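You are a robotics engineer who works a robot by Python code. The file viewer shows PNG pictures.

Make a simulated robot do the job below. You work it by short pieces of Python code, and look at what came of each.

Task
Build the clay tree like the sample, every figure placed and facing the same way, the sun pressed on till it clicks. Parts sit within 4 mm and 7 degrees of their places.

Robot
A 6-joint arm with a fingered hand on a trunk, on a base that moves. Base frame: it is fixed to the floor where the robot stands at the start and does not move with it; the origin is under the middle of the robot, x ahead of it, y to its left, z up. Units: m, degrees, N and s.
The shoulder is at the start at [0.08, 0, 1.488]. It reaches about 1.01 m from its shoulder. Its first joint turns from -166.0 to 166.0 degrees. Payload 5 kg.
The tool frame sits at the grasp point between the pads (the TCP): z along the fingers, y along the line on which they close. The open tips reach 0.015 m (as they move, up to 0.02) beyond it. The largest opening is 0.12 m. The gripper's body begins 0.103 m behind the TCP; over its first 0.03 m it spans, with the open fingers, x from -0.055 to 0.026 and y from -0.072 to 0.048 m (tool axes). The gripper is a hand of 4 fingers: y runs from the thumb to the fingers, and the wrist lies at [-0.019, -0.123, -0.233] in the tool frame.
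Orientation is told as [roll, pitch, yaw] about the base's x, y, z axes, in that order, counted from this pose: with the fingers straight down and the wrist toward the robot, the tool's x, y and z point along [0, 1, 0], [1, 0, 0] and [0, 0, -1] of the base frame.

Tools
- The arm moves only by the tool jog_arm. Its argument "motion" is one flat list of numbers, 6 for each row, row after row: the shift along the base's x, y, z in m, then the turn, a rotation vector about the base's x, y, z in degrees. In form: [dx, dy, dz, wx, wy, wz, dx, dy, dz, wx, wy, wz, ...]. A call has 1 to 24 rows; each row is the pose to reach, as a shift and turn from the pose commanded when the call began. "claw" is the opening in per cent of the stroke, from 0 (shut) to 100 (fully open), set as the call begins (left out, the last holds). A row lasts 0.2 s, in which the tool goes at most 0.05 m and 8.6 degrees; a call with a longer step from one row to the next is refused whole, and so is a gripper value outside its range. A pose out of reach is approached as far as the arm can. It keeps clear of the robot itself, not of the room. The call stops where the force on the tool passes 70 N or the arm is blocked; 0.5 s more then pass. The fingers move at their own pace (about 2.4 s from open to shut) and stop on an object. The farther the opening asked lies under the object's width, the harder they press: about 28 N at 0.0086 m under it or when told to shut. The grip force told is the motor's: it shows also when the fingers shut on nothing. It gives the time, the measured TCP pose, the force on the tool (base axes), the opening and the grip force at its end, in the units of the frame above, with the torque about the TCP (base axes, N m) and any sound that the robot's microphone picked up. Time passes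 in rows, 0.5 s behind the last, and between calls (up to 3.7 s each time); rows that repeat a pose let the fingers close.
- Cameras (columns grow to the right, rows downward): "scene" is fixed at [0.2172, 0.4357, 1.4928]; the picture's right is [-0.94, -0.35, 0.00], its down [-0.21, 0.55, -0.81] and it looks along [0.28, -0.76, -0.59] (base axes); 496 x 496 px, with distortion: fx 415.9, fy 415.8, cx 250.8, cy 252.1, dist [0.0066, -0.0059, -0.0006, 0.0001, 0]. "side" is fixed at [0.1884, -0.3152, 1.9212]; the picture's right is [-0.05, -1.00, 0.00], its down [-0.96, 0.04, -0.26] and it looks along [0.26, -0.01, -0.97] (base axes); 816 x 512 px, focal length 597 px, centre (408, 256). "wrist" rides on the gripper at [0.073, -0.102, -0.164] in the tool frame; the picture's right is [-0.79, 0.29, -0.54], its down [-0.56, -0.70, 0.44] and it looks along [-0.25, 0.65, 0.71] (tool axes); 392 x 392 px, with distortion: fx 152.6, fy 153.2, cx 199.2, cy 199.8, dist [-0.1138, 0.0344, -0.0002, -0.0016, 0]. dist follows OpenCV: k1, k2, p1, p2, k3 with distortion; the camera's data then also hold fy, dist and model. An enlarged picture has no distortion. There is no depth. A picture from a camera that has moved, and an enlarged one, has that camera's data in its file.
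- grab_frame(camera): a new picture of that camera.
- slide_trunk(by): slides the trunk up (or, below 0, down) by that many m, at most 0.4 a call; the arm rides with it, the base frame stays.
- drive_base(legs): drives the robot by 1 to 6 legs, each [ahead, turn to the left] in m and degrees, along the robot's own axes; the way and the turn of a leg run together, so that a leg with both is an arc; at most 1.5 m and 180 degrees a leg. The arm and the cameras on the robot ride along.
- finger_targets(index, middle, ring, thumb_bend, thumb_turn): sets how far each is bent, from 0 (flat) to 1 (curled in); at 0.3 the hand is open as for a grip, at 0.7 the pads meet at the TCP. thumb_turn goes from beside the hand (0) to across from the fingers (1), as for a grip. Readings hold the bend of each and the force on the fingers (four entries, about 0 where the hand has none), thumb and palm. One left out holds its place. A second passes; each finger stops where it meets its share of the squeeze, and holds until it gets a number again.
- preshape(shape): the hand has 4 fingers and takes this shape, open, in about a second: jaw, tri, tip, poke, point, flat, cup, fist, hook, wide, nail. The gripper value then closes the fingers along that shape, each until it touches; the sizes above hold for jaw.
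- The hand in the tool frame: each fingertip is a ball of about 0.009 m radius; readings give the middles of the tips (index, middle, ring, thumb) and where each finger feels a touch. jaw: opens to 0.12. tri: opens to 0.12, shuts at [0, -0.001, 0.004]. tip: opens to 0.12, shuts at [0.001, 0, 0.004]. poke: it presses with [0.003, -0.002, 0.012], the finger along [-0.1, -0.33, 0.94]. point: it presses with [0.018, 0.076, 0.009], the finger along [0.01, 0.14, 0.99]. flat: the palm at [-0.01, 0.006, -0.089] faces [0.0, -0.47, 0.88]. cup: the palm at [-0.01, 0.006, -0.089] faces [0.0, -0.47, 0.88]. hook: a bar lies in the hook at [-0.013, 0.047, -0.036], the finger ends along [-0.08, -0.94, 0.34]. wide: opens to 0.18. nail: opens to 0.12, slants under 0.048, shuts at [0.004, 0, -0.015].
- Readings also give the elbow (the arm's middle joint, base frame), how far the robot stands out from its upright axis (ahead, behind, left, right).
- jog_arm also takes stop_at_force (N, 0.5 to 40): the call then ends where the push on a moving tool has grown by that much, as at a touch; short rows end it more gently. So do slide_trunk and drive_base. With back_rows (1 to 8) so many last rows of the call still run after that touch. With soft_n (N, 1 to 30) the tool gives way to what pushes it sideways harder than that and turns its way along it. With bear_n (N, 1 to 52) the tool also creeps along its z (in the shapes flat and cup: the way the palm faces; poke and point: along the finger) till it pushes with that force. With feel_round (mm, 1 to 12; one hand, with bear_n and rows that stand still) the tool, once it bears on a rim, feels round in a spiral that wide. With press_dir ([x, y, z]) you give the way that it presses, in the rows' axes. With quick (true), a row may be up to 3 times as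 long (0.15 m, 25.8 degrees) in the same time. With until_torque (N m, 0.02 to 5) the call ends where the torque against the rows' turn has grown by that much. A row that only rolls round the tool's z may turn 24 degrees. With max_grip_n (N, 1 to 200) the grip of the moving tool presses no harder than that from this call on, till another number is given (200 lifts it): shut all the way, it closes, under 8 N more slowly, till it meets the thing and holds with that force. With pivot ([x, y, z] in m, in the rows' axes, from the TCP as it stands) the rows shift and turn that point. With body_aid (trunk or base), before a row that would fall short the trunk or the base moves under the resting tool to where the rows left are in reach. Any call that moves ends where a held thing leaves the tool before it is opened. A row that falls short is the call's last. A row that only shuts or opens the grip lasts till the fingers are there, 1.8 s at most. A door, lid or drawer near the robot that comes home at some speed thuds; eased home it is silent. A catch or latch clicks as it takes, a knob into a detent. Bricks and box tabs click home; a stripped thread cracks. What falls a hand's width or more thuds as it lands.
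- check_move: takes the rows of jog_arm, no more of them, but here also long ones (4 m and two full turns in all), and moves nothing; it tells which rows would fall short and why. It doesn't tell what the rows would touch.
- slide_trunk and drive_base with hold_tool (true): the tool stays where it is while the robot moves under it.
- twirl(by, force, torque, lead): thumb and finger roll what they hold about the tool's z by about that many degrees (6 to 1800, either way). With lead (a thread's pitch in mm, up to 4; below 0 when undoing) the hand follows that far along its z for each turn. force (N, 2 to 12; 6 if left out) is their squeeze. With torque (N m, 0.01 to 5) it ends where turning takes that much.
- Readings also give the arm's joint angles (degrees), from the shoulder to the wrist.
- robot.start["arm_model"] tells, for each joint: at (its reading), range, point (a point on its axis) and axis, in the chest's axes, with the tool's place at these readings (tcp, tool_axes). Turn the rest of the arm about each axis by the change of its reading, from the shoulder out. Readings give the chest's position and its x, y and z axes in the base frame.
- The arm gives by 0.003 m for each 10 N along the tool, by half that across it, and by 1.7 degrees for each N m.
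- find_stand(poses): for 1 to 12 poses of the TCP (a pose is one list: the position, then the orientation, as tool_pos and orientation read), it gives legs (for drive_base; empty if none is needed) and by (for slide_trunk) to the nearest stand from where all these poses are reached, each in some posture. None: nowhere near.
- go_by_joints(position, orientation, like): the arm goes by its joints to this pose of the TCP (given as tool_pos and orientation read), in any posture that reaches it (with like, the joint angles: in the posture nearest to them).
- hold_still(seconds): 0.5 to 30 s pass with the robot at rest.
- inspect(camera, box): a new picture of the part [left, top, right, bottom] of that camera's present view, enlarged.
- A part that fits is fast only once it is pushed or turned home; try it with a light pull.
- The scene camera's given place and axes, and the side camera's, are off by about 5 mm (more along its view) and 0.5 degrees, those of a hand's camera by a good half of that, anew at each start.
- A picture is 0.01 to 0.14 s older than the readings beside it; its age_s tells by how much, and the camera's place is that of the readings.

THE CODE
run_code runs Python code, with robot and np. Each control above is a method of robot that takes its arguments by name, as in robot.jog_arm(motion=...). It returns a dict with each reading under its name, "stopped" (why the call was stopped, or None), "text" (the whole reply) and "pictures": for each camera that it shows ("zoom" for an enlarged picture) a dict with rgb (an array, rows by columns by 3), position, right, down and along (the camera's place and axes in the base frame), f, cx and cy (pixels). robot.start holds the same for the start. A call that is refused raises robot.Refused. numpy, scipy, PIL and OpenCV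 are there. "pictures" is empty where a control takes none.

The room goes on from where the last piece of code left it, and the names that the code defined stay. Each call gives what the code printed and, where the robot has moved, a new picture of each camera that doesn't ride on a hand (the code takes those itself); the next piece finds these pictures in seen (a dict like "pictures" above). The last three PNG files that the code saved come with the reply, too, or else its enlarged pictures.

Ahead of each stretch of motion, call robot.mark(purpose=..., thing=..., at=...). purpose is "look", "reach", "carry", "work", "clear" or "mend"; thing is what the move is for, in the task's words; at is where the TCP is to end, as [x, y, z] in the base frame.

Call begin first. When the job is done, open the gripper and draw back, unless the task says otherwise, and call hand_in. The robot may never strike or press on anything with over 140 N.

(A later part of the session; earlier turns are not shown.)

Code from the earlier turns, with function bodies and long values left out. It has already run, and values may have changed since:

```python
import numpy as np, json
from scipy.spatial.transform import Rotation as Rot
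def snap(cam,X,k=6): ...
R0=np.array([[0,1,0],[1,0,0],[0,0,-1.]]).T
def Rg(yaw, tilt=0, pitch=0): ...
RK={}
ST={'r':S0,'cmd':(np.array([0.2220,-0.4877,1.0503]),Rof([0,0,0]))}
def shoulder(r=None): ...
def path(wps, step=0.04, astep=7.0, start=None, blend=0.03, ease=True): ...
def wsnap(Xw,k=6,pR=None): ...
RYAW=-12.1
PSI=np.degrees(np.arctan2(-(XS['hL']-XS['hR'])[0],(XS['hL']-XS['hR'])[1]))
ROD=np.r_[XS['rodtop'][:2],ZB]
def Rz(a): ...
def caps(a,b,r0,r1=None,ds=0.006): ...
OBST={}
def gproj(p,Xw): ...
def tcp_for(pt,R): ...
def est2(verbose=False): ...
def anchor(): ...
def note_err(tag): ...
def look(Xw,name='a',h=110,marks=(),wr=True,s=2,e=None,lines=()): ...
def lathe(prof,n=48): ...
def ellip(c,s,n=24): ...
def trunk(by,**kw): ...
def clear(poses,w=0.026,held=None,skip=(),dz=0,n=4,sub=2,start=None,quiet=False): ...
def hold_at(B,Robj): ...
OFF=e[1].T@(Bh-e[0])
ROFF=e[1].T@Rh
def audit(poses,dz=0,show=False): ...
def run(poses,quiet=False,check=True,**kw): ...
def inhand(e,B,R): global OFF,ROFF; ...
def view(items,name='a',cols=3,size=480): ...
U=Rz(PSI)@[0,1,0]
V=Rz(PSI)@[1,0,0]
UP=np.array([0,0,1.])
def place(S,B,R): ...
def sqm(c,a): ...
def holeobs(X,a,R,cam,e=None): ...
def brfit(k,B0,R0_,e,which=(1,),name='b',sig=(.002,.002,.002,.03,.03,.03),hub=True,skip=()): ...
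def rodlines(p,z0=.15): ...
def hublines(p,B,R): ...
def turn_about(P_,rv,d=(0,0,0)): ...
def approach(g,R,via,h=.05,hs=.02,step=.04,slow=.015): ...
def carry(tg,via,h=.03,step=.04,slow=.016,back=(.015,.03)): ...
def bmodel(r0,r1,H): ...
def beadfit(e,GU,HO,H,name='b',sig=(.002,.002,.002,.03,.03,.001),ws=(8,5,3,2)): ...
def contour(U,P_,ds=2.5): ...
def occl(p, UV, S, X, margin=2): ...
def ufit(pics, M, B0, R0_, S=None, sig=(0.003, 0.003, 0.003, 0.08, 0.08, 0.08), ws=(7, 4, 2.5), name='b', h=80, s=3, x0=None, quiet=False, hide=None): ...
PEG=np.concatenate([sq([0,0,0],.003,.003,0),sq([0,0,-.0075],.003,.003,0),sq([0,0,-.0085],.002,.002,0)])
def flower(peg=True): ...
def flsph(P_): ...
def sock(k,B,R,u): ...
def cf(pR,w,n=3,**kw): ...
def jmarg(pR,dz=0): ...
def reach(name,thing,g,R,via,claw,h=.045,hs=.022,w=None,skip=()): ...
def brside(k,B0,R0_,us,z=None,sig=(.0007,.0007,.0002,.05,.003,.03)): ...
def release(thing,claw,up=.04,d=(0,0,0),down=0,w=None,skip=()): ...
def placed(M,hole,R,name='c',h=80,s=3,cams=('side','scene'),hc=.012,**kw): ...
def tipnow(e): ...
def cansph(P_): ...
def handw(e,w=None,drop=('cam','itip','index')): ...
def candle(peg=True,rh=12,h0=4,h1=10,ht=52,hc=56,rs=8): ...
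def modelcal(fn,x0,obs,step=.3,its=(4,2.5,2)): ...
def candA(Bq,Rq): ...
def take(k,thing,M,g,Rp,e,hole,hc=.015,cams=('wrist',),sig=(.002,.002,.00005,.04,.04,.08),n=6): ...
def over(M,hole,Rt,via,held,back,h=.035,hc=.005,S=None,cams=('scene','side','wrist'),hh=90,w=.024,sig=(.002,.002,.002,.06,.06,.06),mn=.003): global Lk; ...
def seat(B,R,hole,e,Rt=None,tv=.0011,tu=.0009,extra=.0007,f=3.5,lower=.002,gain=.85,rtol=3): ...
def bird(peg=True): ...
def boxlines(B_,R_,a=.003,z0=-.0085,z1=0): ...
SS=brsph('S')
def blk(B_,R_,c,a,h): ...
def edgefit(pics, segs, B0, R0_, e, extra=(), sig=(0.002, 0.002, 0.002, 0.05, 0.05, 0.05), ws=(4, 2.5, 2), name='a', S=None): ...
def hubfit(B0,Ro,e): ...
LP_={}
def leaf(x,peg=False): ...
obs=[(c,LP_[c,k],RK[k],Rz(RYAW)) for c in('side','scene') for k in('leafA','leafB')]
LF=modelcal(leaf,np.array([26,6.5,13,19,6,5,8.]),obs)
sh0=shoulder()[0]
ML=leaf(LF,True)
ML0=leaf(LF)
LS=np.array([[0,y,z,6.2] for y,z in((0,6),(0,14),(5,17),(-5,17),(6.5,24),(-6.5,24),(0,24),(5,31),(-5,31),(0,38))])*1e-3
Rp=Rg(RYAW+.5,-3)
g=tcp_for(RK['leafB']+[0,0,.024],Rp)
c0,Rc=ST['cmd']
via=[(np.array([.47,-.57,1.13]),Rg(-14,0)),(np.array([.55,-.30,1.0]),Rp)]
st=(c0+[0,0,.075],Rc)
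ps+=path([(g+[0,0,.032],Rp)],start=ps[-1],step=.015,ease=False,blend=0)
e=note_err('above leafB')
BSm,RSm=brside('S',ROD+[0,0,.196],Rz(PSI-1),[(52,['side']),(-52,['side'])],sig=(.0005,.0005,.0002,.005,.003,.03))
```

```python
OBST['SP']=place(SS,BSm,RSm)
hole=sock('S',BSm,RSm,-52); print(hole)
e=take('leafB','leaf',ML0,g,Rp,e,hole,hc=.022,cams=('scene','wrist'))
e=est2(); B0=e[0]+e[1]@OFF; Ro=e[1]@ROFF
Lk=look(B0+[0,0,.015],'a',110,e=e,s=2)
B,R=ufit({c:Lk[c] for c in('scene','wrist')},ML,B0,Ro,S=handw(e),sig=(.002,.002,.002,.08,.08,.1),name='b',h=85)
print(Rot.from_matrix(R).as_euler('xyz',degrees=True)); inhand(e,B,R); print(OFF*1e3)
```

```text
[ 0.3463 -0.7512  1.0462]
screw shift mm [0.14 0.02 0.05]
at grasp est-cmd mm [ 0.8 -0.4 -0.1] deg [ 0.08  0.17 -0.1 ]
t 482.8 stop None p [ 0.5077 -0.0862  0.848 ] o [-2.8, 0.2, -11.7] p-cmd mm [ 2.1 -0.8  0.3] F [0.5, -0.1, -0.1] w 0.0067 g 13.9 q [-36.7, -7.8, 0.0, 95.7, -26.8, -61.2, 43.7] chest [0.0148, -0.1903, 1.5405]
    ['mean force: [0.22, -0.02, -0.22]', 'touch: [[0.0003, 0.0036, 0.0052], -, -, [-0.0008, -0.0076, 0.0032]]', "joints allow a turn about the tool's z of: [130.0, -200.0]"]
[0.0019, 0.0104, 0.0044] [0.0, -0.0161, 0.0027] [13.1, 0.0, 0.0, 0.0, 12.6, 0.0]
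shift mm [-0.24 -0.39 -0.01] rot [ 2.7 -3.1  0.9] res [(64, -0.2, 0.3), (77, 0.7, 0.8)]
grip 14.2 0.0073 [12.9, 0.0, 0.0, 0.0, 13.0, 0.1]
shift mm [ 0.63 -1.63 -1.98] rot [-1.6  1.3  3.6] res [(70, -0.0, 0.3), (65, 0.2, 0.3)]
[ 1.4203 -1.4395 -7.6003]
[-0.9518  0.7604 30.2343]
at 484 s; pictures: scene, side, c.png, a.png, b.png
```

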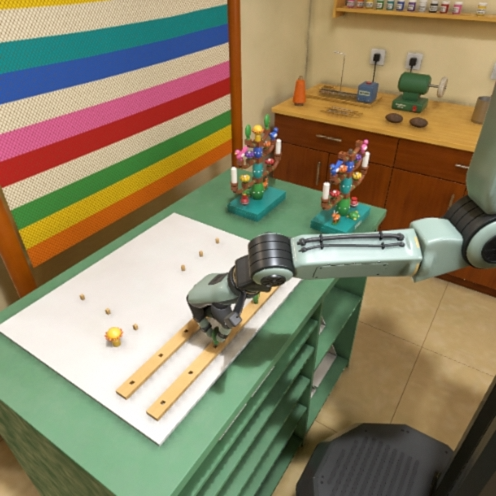

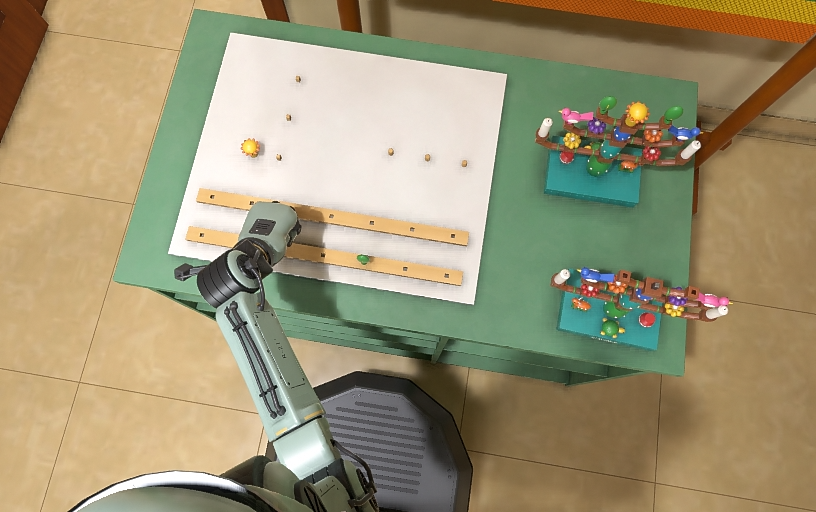

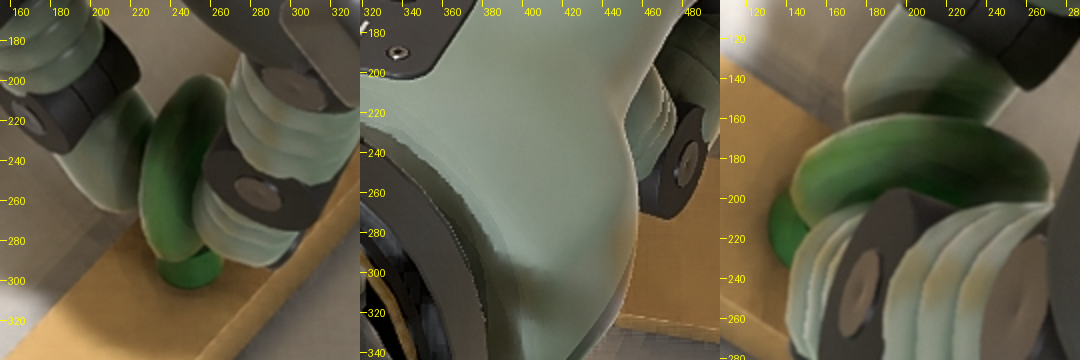

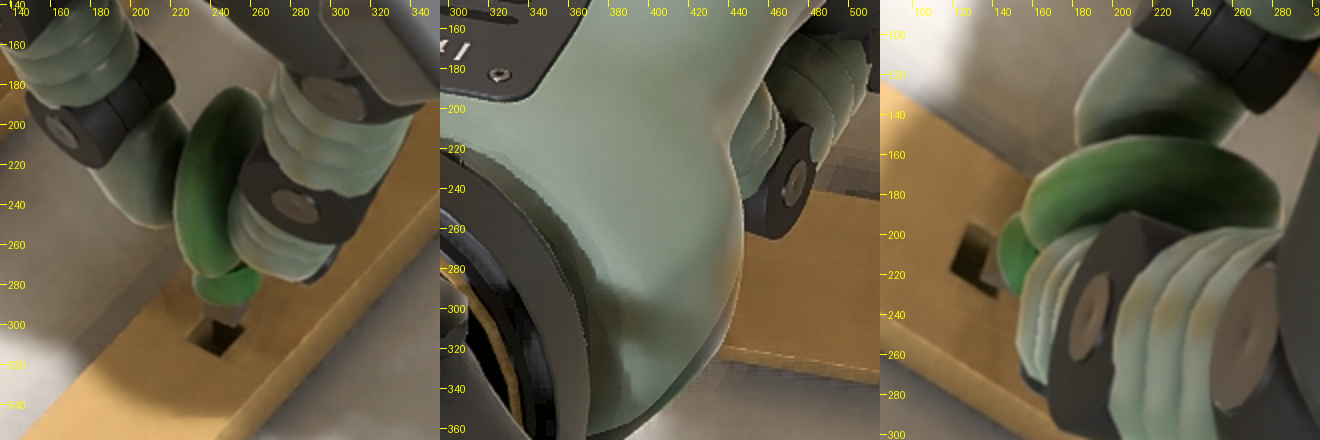

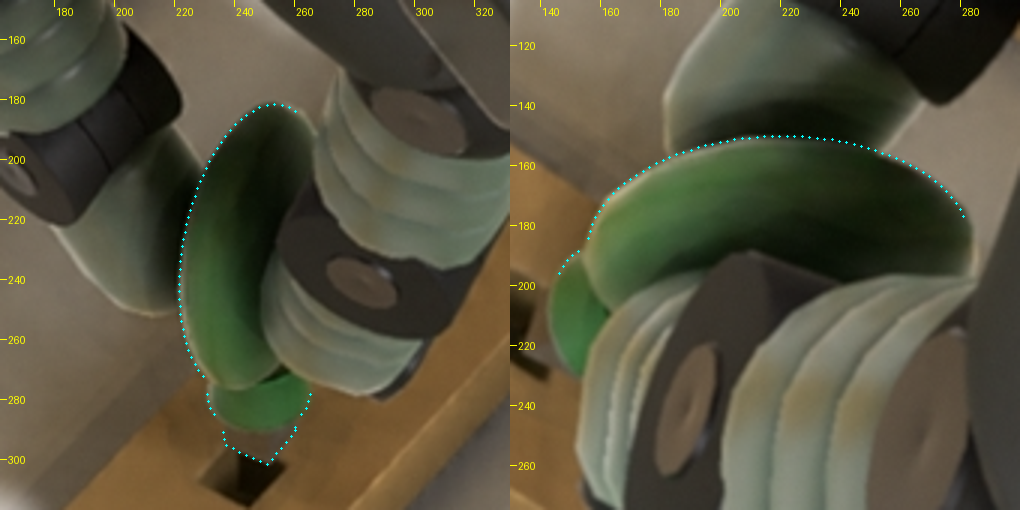

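```python
heldL=np.r_[place(LS,OFF,ROFF),caps(OFF+ROFF@[0,0,-.005],OFF,.004)]
Rt=Rz(PSI-.6); c0,Rc=ST['cmd']
tg=hold_at(hole+[0,0,.0155],Rt); print(tg[0],Rot.from_matrix(tg[1]@R0.T).as_euler('xyz',degrees=True),jmarg(tg))
via=[(c0+[.01,-.01,.05],Rc),(np.array([.55,-.30,1.02]),Rc),(np.array([.46,-.60,1.12]),tg[1])]
e,B,R=over(ML,hole,Rt,via,heldL,(.025,.03),h=.035,hc=.012,w=.008,hh=100,sig=(.002,.002,.002,.06,.06,.06))
```

```text
[ 0.3475 -0.7482  1.0918] [ -4.3913   1.5179 -19.8501] 21
clearance [('held-SP', 6, 23), ('held-rack2', 21, 0), ('held-pinkP', 27, 23), ('held-mat', 31, 0), ('itip-SP', 31, 23)]
rows 25 margin 7.6 at 2 qmin [-35.  -8.  95. -24. -99. -48.] qmax [ 63.  26. 122.  26. -68.  38.] maxstep 7.0
t 489.6 stop None p [ 0.3471 -0.7505  1.0896] o [-4.4, 1.6, -19.9] p-cmd mm [-0.4 -2.3 -2.2] F [-0.6, 0.8, 0.7] w 0.0054 g 14.5 q [63.0, 25.9, 0.0, 94.3, 25.9, -94.2, -47.9] chest [0.0164, -0.191, 1.5417]
    ['touch: [[0.0003, 0.0037, 0.0048], -, -, [0.0007, -0.0079, 0.0052]]', "joints allow a turn about the tool's z of: [140.0, -50.0]"]
screw shift mm [-0.42  0.13 -0.18]
over socket est-cmd mm [ 0.2 -2.6  0.1] deg [ 0.    0.06 -0.04]
shift mm [-1.39  2.24  1.72] rot [ 1.   1.3 -1.8] res [(75, 0.2, 0.3), (53, -0.2, 0.5), (65, 0.1, 0.3)]
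tip-hole mm [-1.4 -0.2  8.8] rot err [ 1.   1.3 -1.8]
at 490 s; pictures: scene, side, a.png, b.png
```

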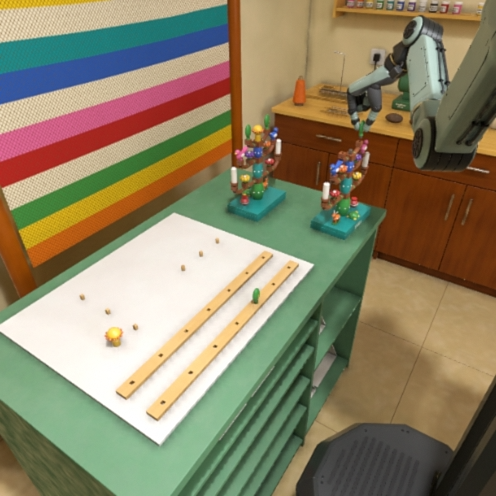

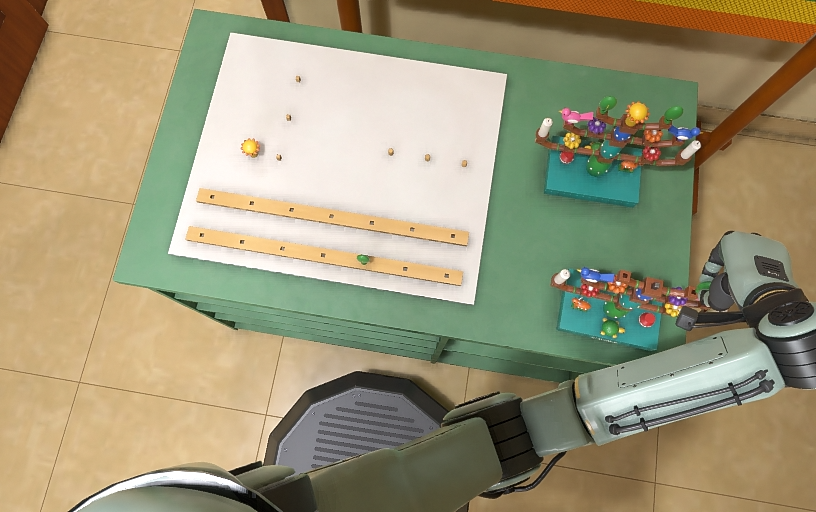

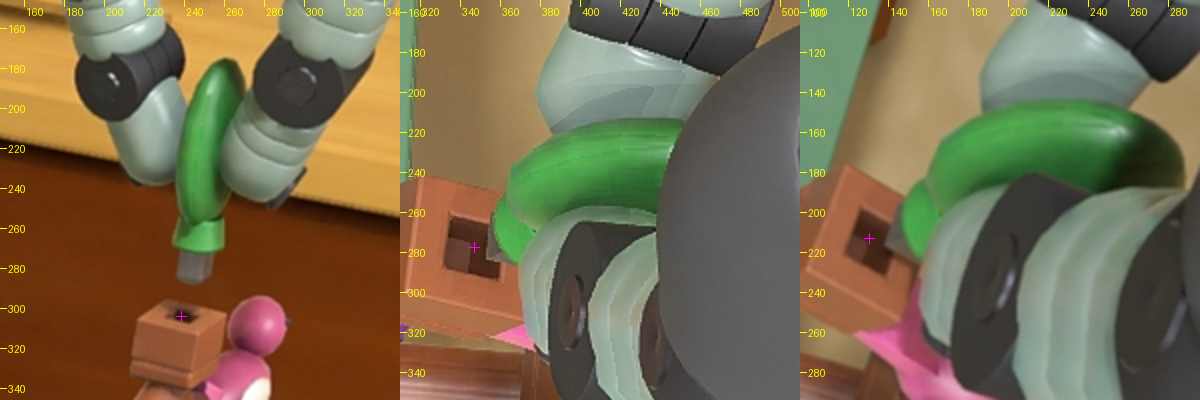

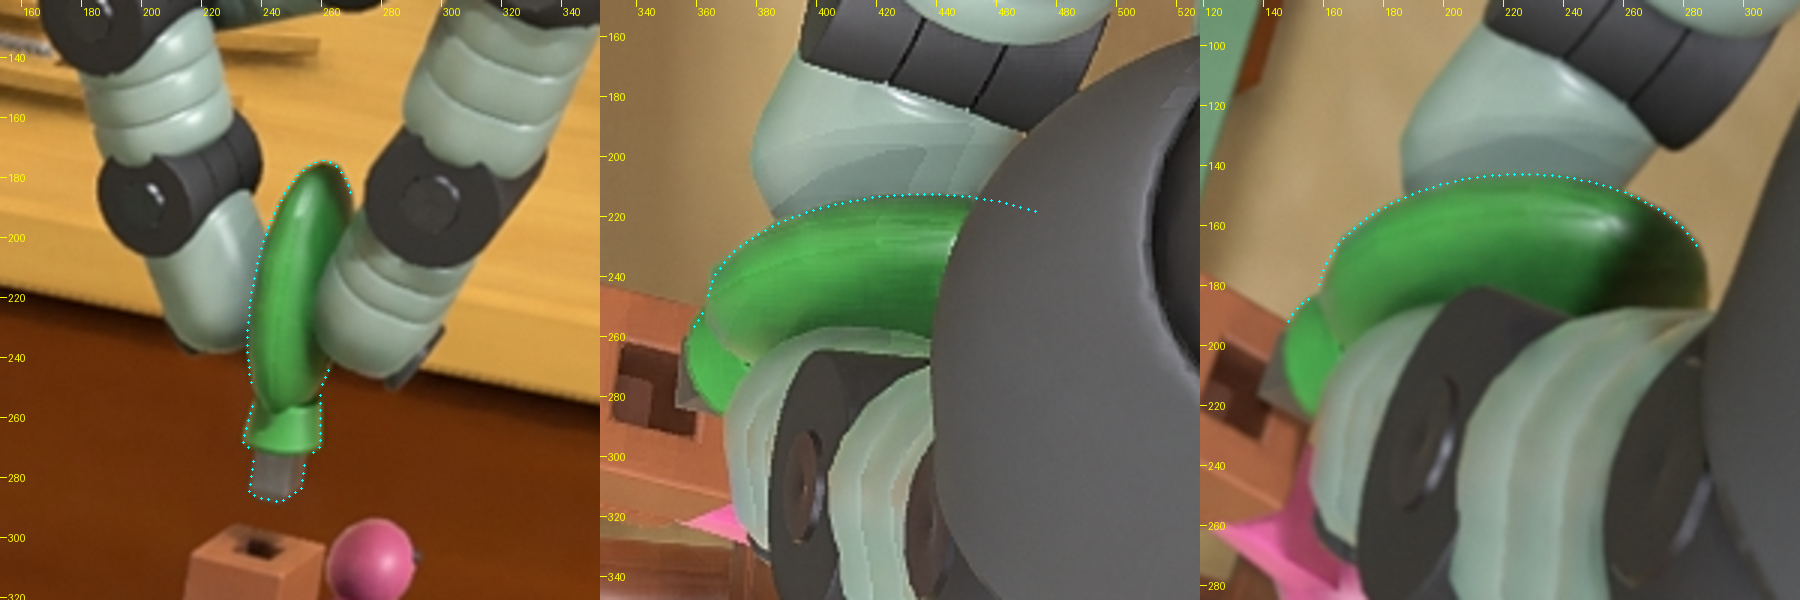

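```python
def pegview(B,R,hole,Rh,e,cams=('scene','side','wrist'),name='a'):
    its=[];pp={}
    for cam in cams:
        X=hole+[0,0,.006]; p=wsnap(X,6,e) if cam=='wrist' else snap(cam,X); pp[cam]=p; c=gproj(p,X)
        its.append((p,c,40,{}))
    for cam in cams:
        p=pp[cam]; its.append((p,gproj(p,hole+[0,0,.006]),40,dict(lines=[gproj(p,l) for l in boxlines(B,R)+boxlines(hole,Rh,.0035,0,0)[:1]])))
    view(its,name,len(cams),size=560); return pp
pp=pegview(B,R,hole,RSm,e)
```

```text
tile 0 x0,y0 207 210 scale 7
tile 1 x0,y0 366 215 scale 7
tile 2 x0,y0 157 150 scale 7
tile 3 x0,y0 207 210 scale 7
tile 4 x0,y0 366 215 scale 7
tile 5 x0,y0 157 150 scale 7
at 490 s; pictures: a.png
```

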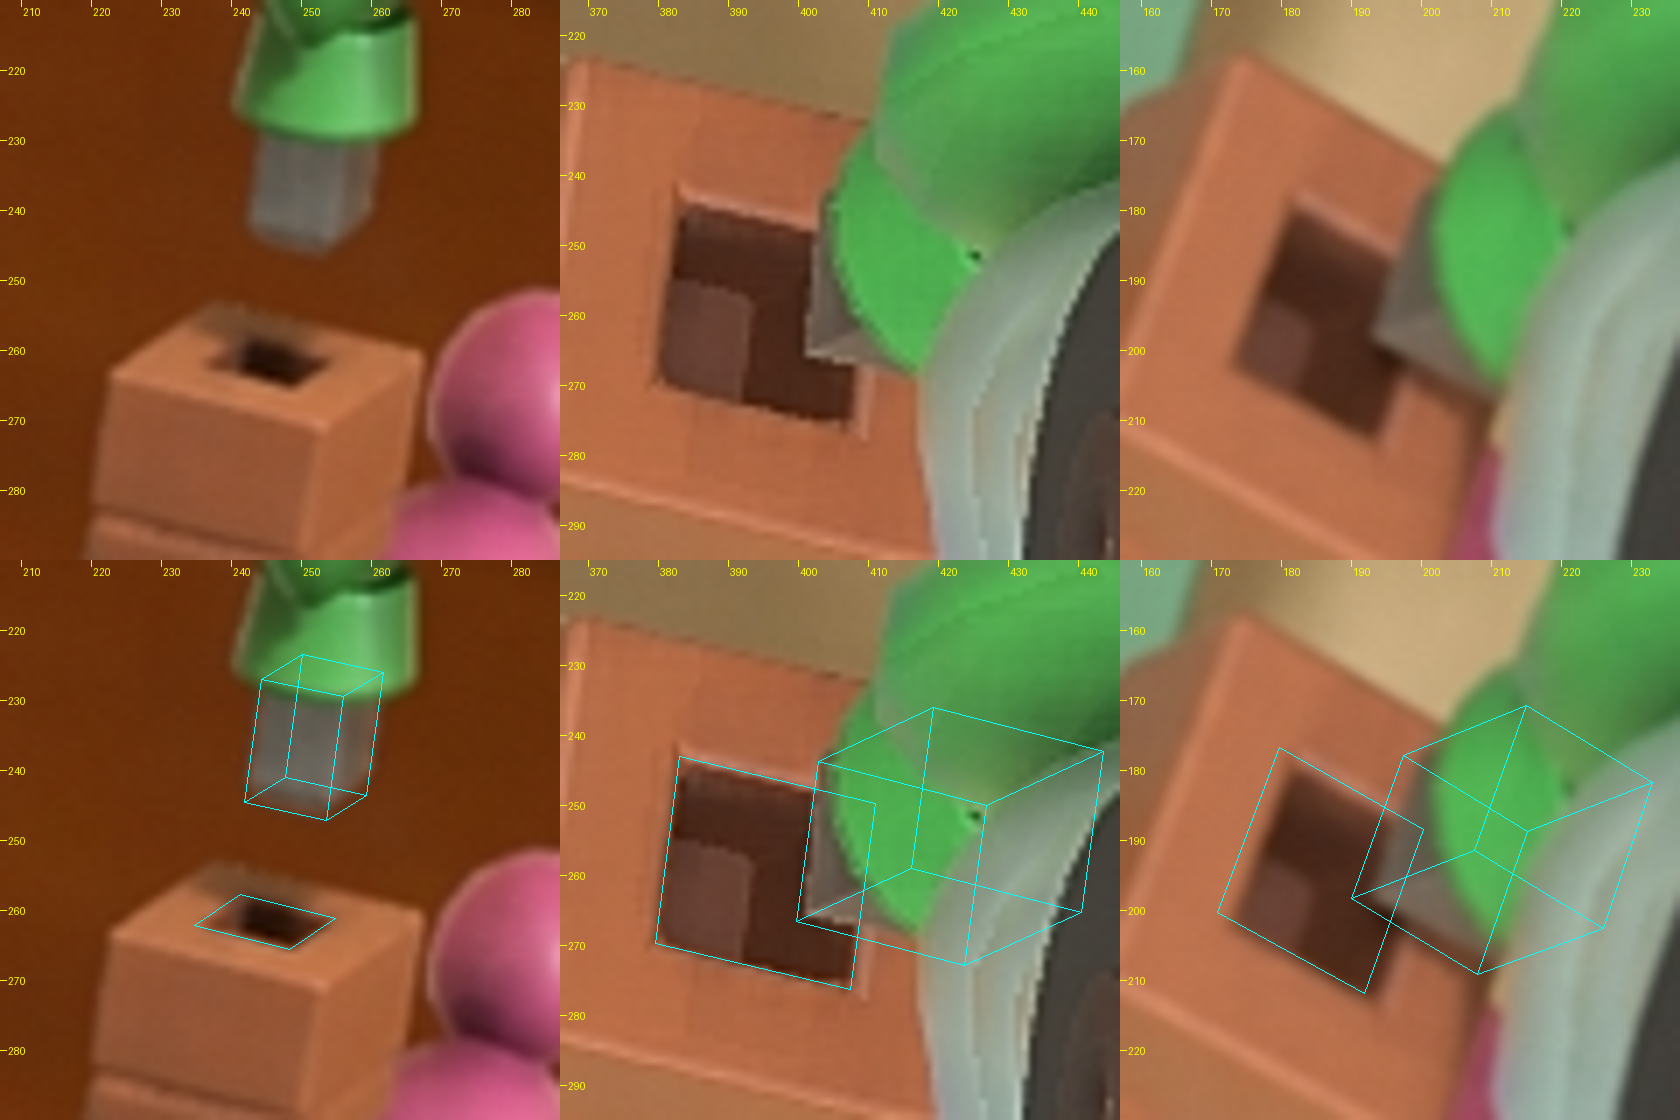

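```python
e=seat(B,R,hole+.0003*V,e,Rt=Rt,rtol=2,lower=.004,tv=.0009)
Lk=look(hole+[0,0,.012],'a',110,e=e,s=2,marks=[hole])
B0=e[0]+e[1]@OFF; Ro=e[1]@ROFF
B,R=ufit(Lk,ML0,B0,Ro,S=handw(e),sig=(.001,.001,.002,.04,.04,.06),name=None); print((B-ROD)@np.c_[V,U,UP]*1e3,Rot.from_matrix(Rz(-PSI)@R).as_euler('xyz',degrees=True))
BSm,RSm=brside('S',ROD+[0,0,.196],Rz(PSI-1),[(52,['side','scene'])],sig=(.0003,.0003,.0001,.02,.003,.03))
```

```text
after trim tip-hole [0.7 0.  5.9]
t 491.7 stop None p [ 0.3491 -0.7512  1.0733] o [-5.2, -0.2, -18.2] p-cmd mm [-0.1 -1.5 -0.6] F [0.0, -0.3, 0.5] w 0.0054 g 14.4 q [63.5, 25.0, 0.0, 94.7, 27.7, -92.9, -50.2] chest [0.0155, -0.1919, 1.5253]
    ['touch: [[0.0011, 0.0045, 0.0047], -, -, [0.0003, -0.0077, 0.0039]]']
base-hole [ 0.5 -0.5 -1. ]
shift mm [-0.25  0.07  0.67] rot [-0.4  0.1  0.4] res [(64, 0.2, 0.4), (61, -0.2, 0.3), (79, 0.2, 0.3)]
[ -0.6827 -52.1896 215.6255] [-0.6774 -0.2346 -0.3361]
res [ 0.   0.2 -0.6 -0.1]
S hub top [ -0.  -0. 196.] rot (about v,u,z) [0.15 0.04 0.12]
at 492 s; pictures: scene, side, a.png
```

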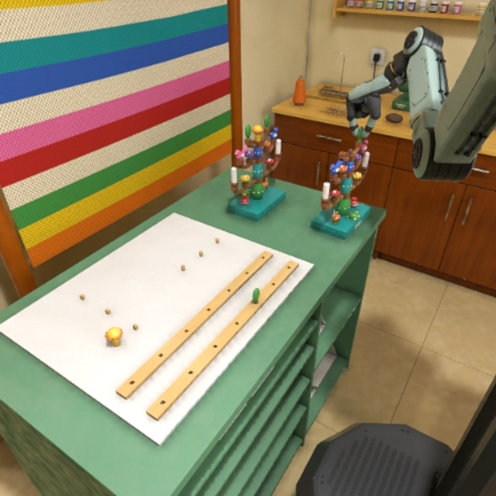

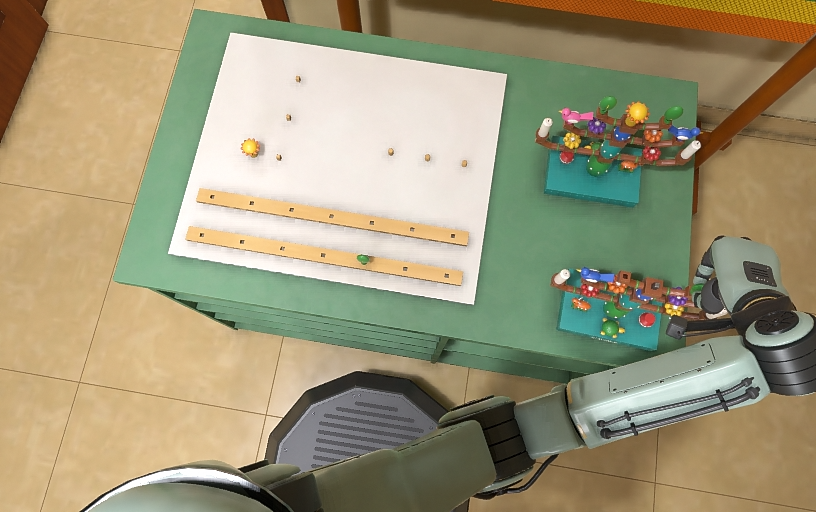

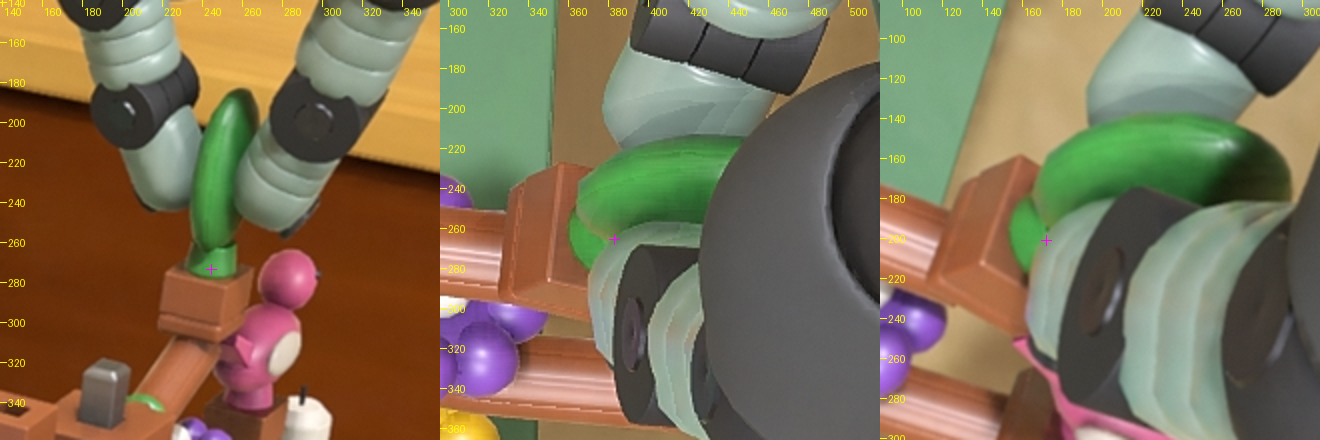

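```python
release('leaf',22,up=.045)
hB=hole.copy(); OBST['leafBP']=place(LS,hB,Rz(PSI))
for yaw in(RYAW,RYAW-6,RYAW+180):
    for t in(-35,-25,-15,0,15):
        o=[]
        for p in(0,-4):
            Rp=Rg(yaw,t,p); g=tcp_for(RK['leafA']+[0,0,.024],Rp); o.append((jmarg((g,Rp)),jmarg((g+[0,0,.05],Rp))))
        Rq=Rg(PSI,t); q=tcp_for(ROD+.052*U+[0,0,.216+.024],Rq)
        print(round(yaw),t,o,cf((g,Rp),.026,2),'| place',jmarg((q+[0,0,.016],Rq)),cf((q,Rq),.026,2))
```

```text
clearance [('ttip-SP', 18, 0), ('itip-SP', 19, 0), ('itip-pinkP', 37, 0), ('ttip-pinkP', 37, 0)]
-12 -35 [(6, 5), (8, 8)] ttip-leafA 6 itip-leafA 7 | place 19 itip-SP 18 ttip-SP 20
-12 -25 [(3, 3), (5, 5)] ttip-leafA 6 itip-leafA 7 | place 23 itip-SP 18 ttip-SP 20
-12 -15 [(1, 0), (3, 3)] ttip-leafA 6 itip-leafA 7 | place 21 itip-SP 18 ttip-SP 20
-12 0 [(-1, -2), (1, 1)] ttip-leafA 6 itip-leafA 7 | place 13 itip-SP 18 ttip-SP 20
-12 15 [(-1, -1), (1, 1)] ttip-leafA 6 itip-leafA 7 | place 9 itip-SP 18 ttip-SP 20
-18 -35 [(9, 8), (11, 10)] ttip-leafA 6 itip-leafA 7 | place 19 itip-SP 18 ttip-SP 20
-18 -25 [(5, 4), (7, 7)] ttip-leafA 6 itip-leafA 7 | place 23 itip-SP 18 ttip-SP 20
-18 -15 [(2, 2), (4, 4)] ttip-leafA 6 itip-leafA 7 | place 21 itip-SP 18 ttip-SP 20
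-18 0 [(-1, -2), (1, 1)] ttip-leafA 6 itip-leafA 7 | place 13 itip-SP 18 ttip-SP 20
-18 15 [(-2, -3), (0, 0)] ttip-leafA 6 itip-leafA 7 | place 9 itip-SP 18 ttip-SP 20
168 -35 [(-6, -14), (-5, -13)] ttip-leafA 6 itip-leafA 7 | place 19 itip-SP 18 ttip-SP 20
168 -25 [(-6, -15), (-5, -13)] ttip-leafA 6 itip-leafA 7 | place 23 itip-SP 18 ttip-SP 20
168 -15 [(-7, -15), (-7, -13)] ttip-leafA 6 itip-leafA 7 | place 21 itip-SP 18 ttip-SP 20
168 0 [(-6, -15), (-5, -13)] ttip-leafA 6 itip-leafA 7 | place 13 itip-SP 18 ttip-SP 20
168 15 [(-5, -14), (-4, -13)] ttip-leafA 6 itip-leafA 7 | place 9 itip-SP 18 ttip-SP 20
at 494 s; pictures: scene, side, 1696_zoom.png
```

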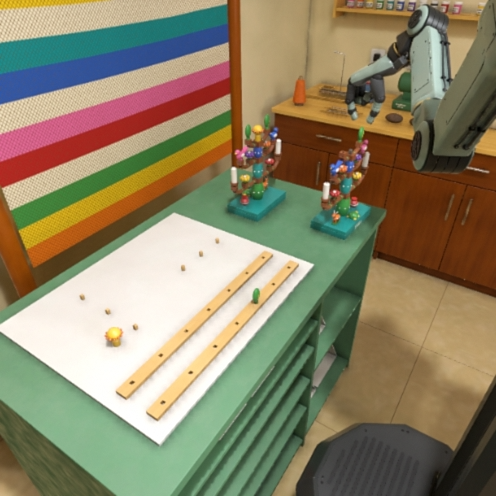

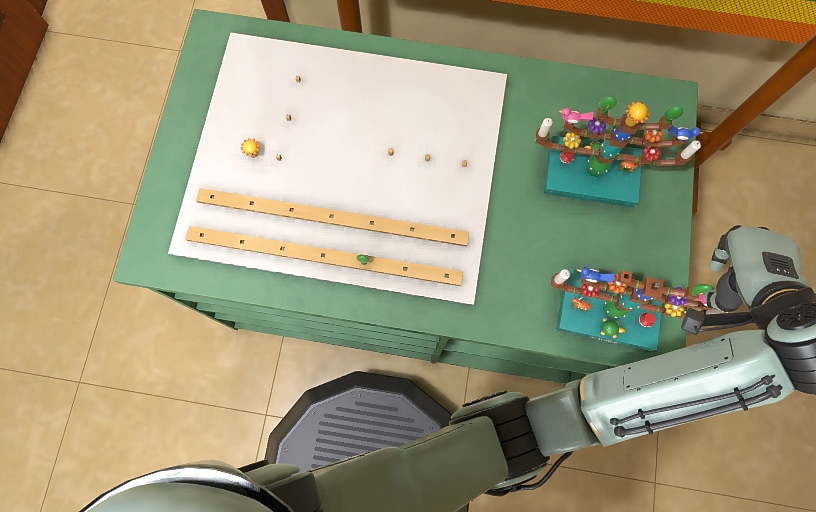

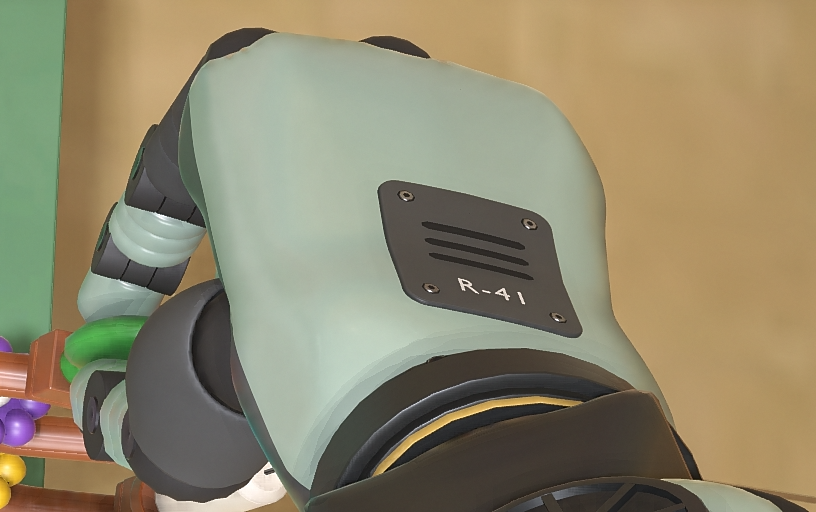

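```python
nt=ROFF@[1,0,0]; print(nt)
def align(Rh,nt,nw):
    a=Rh@nt; ax=np.cross(a,nw); return Rot.from_rotvec(ax/np.linalg.norm(ax)*np.arcsin(np.linalg.norm(ax))).as_matrix()@Rh
Rp=align(Rg(RYAW,-30),nt,Rz(RYAW)@[1,0,0]); Rp=Rot.from_rotvec(Rz(RYAW)@[0,np.radians(1.5),0]).as_matrix()@Rp
print(Rot.from_matrix(Rp@R0.T).as_euler('xyz',degrees=True))
g=tcp_for(RK['leafA']+[0,0,.024],Rp); print(jmarg((g,Rp)))
c0,Rc=ST['cmd']
via=[(np.array([.45,-.60,1.12]),Rg(-16,-14)),(np.array([.51,-.38,1.02]),Rp)]
e=reach('leafA','leaf',g,Rp,via,22,h=.05,hs=.03)
Lk=look(RK['leafA']+[0,0,.03],'a',130,e=e,s=2,marks=[RK['leafA']+[0,0,.024],RK['leafA']+[0,0,.044]])
BSm,RSm=brside('S',ROD+[0,0,.196],Rz(PSI),[(52,['side'])],sig=(.0003,.0003,.0001,.005,.003,.03))
Bx,Rx=placed(ML0,hB,Rz(PSI),cams=('side',),hc=.022,name=None)
```

```text
[ 0.0407  0.9992 -0.0033]
[-30.0369   0.4976 -14.2144]
6
clearance [('itip-leafA', 11, 18), ('ttip-leafA', 12, 18), ('ttip-leafBP', 21, 0), ('itip-leafBP', 25, 0)]
rows 20 margin 4.8 at 15 qmin [-29. -11.  97. -44. -99. -46.] qmax [ 62.  26. 126.  27. -71.  31.] maxstep 8.0
t 498.3 stop None p [ 0.4749 -0.2372  0.8769] o [-30.2, 0.4, -14.5] p-cmd mm [ 1.5  3.1 -0.3] F [-0.7, 0.3, -0.2] w 0.0263 g 0.0 q [-29.6, -10.7, 0.0, 102.2, -43.3, -74.5, 27.9] chest [0.0156, -0.1914, 1.5255]
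    ["joints allow a turn about the tool's z of: [80.0, -130.0]"]
screw shift mm [ 0.18 -0.1   0.04]
above leafA est-cmd mm [ 1.6  2.3 -0.4] deg [-0.19 -0.06 -0.21]
res [-1.5 -0.1]
S hub top [ -0.1  -1.2 196. ] rot (about v,u,z) [ 0.21  0.04 -0.03]
  placed: vs socket mm [-0.  -0.6  0.4] rot vs tree [ 1.6 -0.6 -1. ]
at 498 s; pictures: scene, side, a.png
```

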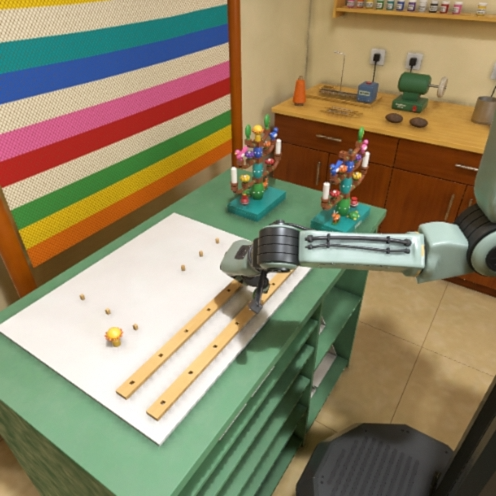

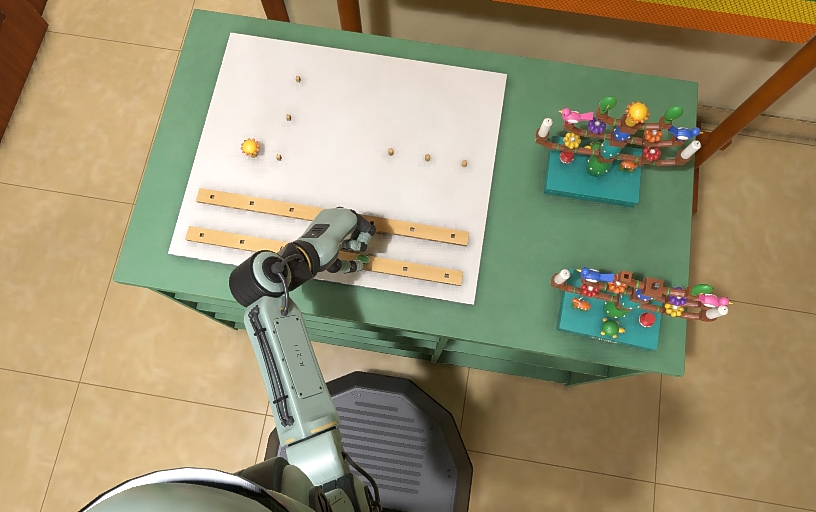

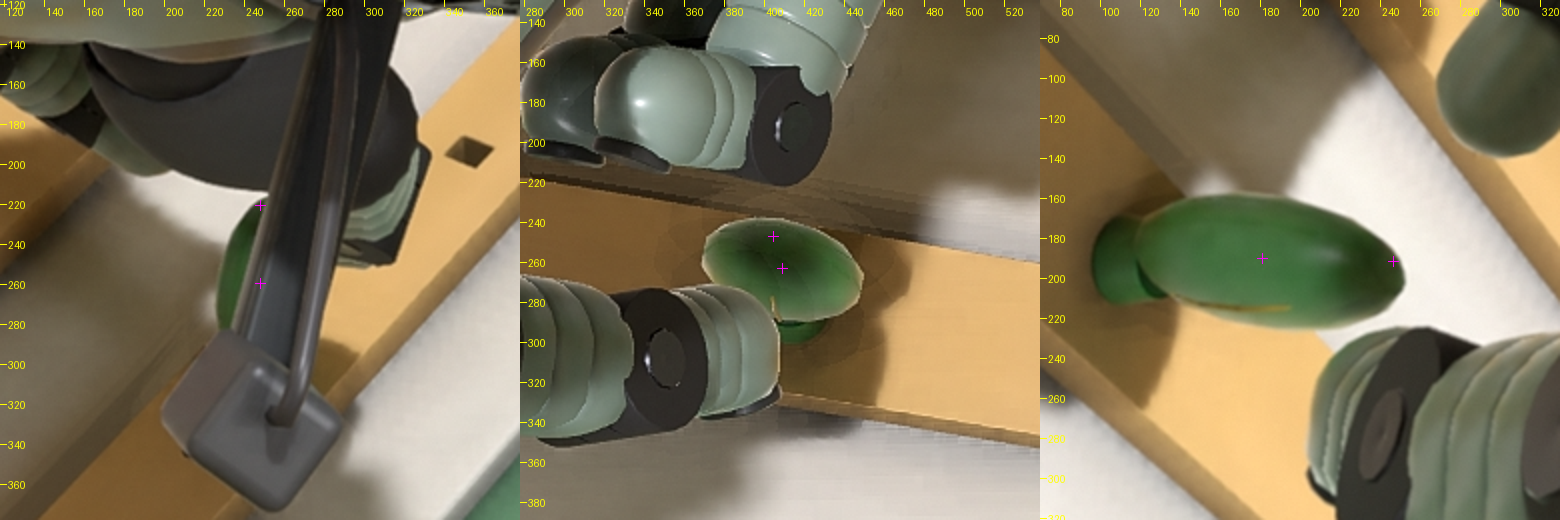

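```python
BSm,RSm=brside('S',ROD+[0,0,.196],Rz(PSI),[(52,['side','scene'])],sig=(.0005,.0005,.0003,.05,.01,.03))
hole=sock('S',BSm,RSm,52); print((hole-ROD)@np.c_[V,U,UP]*1e3)
e=take('leafA','leaf',ML0,g,Rp,e,hole,hc=.022,cams=('side','wrist'))
e=est2(); B0=e[0]+e[1]@OFF; Ro=e[1]@ROFF
Lk=look(B0+[0,0,.015],'a',110,e=e,s=2)
B,R=ufit({c:Lk[c] for c in('side','wrist')},ML0,B0,Ro,S=handw(e),sig=(.002,.002,.002,.08,.08,.1),name='b',h=85)
print(Rot.from_matrix(R).as_euler('xyz',degrees=True))
```

```text
res [-0.   0.3 -0.6 -0.2]
S hub top [ -0.1  -0.1 196. ] rot (about v,u,z) [2.39 0.59 0.58]
[ -0.3404  51.0174 218.1601]
screw shift mm [-0.22  0.29 -0.03]
at grasp est-cmd mm [ 0.6 -0.7 -1.6] deg [-0.13 -0.07 -0.21]
t 501.1 stop None p [ 0.473  -0.24    0.8468] o [-30.1, 0.3, -14.3] p-cmd mm [ 0.1 -0.2 -1.8] F [1.1, 0.1, -0.2] w 0.0076 g 14.4 q [-29.5, -10.6, 0.0, 97.1, -44.3, -70.7, 31.6] chest [0.0157, -0.1915, 1.5255]
    ['mean force: [0.57, -0.33, 0.36]', 'touch: [[0.0009, 0.0038, 0.0061], -, -, [-0.0011, -0.0086, 0.004]]', "joints allow a turn about the tool's z of: [100.0, -150.0]"]
[0.0021, 0.0101, 0.005] [0.0002, -0.0152, 0.0025] [12.1, 0.0, 0.1, 0.0, 11.0, 0.0]
shift mm [-0.66 -1.24  0.01] rot [-3.  -2.6  3.2] res [(57, -0.3, 0.7), (91, 0.4, 0.8)]
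grip 13.5 0.007 [11.9, 0.1, 0.1, 0.0, 11.8, 0.0]
shift mm [-1.35  1.01  0.98] rot [ 2.8  2.3 -0.3] res [(59, -0.3, 0.6), (93, 0.7, 1.0)]
[-0.2223 -0.2696 -9.1988]
at 502 s; pictures: scene, side, c.png, a.png, b.png
```

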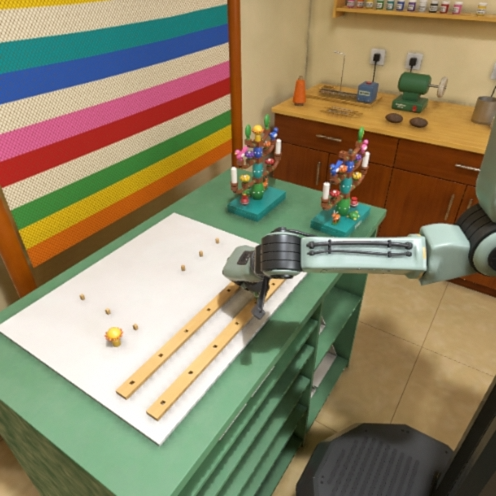

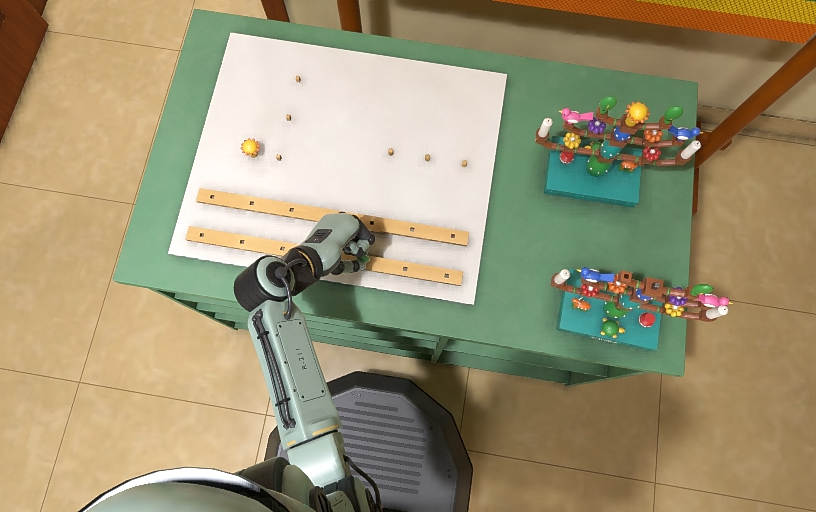

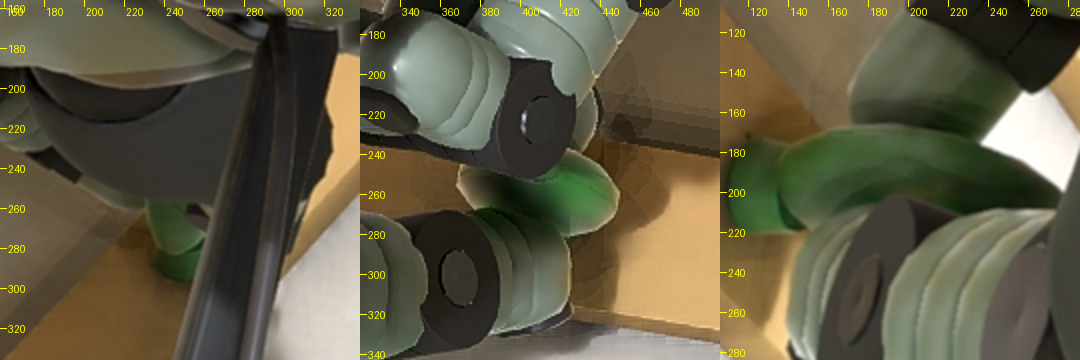

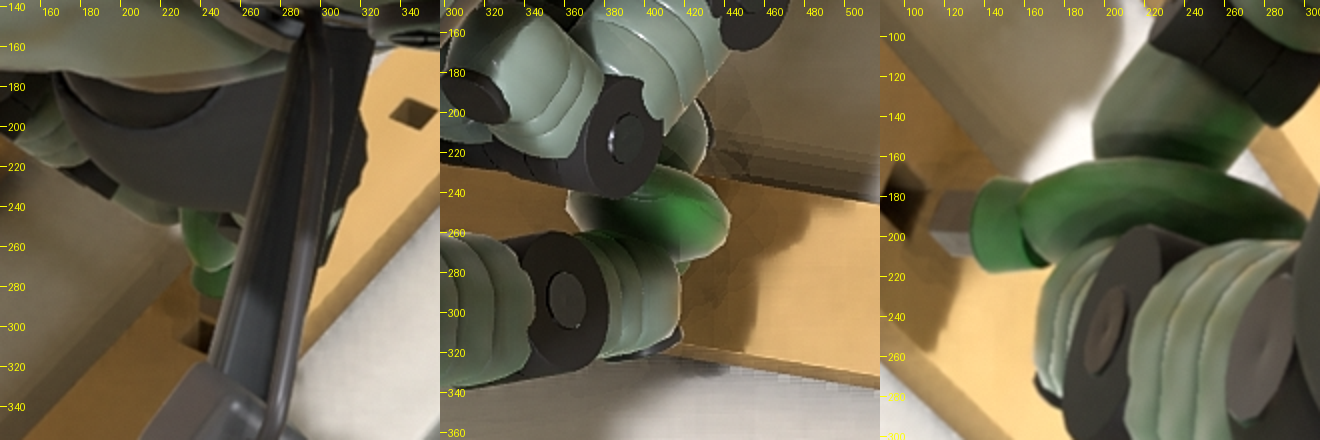

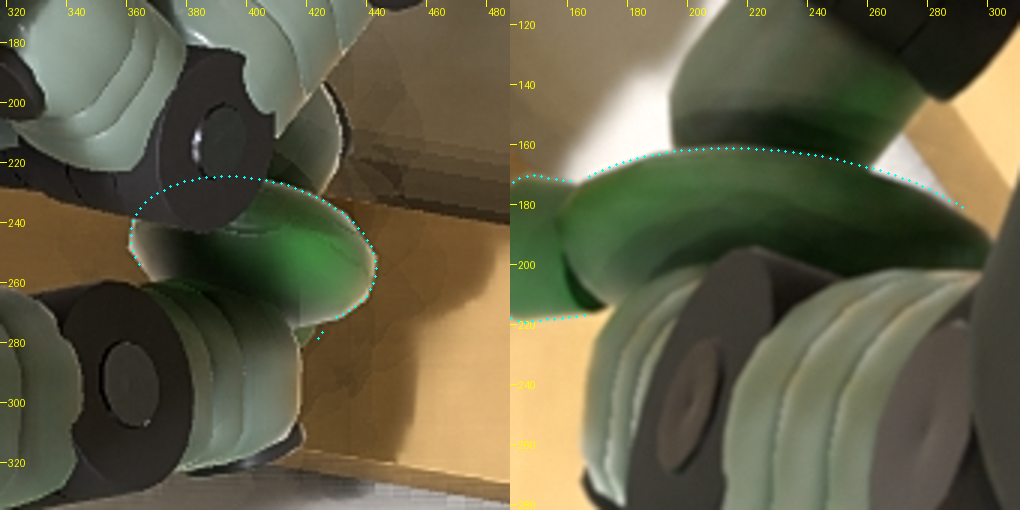

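```python
inhand(e,B,R); OBST['SP']=place(SS,BSm,RSm)
heldL=np.r_[place(LS,OFF,ROFF),caps(OFF+ROFF@[0,0,-.005],OFF,.004)]
Rt=Rz(PSI)@Rot.from_euler('x',1,degrees=True).as_matrix(); c0,Rc=ST['cmd']
tg=hold_at(hole+[0,0,.0155],Rt); print(tg[0],Rot.from_matrix(tg[1]@R0.T).as_euler('xyz',degrees=True),jmarg(tg))
via=[(c0+[.012,-.01,.05],Rc),(np.array([.50,-.40,1.03]),Rc),(np.array([.44,-.56,1.115]),tg[1])]
MLw=ML0+[(PEG,False,['scene','wrist'],1.5)]
e,B,R=over(MLw,hole,Rt,via,heldL,(.02,.03),h=.033,hc=.012,w=.008,hh=100,sig=(.002,.002,.002,.06,.06,.06),cams=('scene','wrist'))
pp=pegview(B,R,hole,RSm,e,name='c')
```

```text
[ 0.377  -0.6503  1.0902] [-28.9549   0.7811 -20.272 ] 22
clearance [('held-SP', 6, 16), ('held-rack2', 24, 0), ('itip-SP', 29, 16), ('held-blueBirdP', 29, 16), ('ttip-SP', 29, 16)]
rows 18 margin 5.5 at 0 qmin [-27. -10. 106. -42. -90. -46.] qmax [ 46.   7. 129.   2. -75.  24.] maxstep 7.0
t 506.2 stop None p [ 0.3763 -0.6523  1.0912] o [-29.1, 0.5, -20.3] p-cmd mm [-0.7 -2.   1. ] F [-0.2, 0.0, -0.3] w 0.0063 g 14.1 q [45.8, 6.1, 0.0, 122.3, 2.4, -83.2, -46.1] chest [0.0154, -0.1918, 1.5255]
    ['touch: [[0.0006, 0.0041, 0.0057], -, -, [0.0, -0.0072, 0.0045]]', "joints allow a turn about the tool's z of: [130.0, -50.0]"]
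screw shift mm [ 0.34 -0.32  0.23]
over socket est-cmd mm [ 0.  -1.6  1.5] deg [-0.26 -0.11 -0.06]
shift mm [ 0.47  0.53 -0.59] rot [ 0.6 -1.2 -4.8] res [(70, -0.1, 0.3), (103, -0.2, 0.4)]
tip-hole mm [ 0.8 -1.   7.9] rot err [ 1.4 -1.5 -4.9]
tile 0 x0,y0 211 208 scale 7
tile 1 x0,y0 367 216 scale 7
tile 2 x0,y0 160 152 scale 7
tile 3 x0,y0 211 208 scale 7
tile 4 x0,y0 367 216 scale 7
tile 5 x0,y0 160 152 scale 7
at 506 s; pictures: scene, side, a.png, b.png, c.png
```

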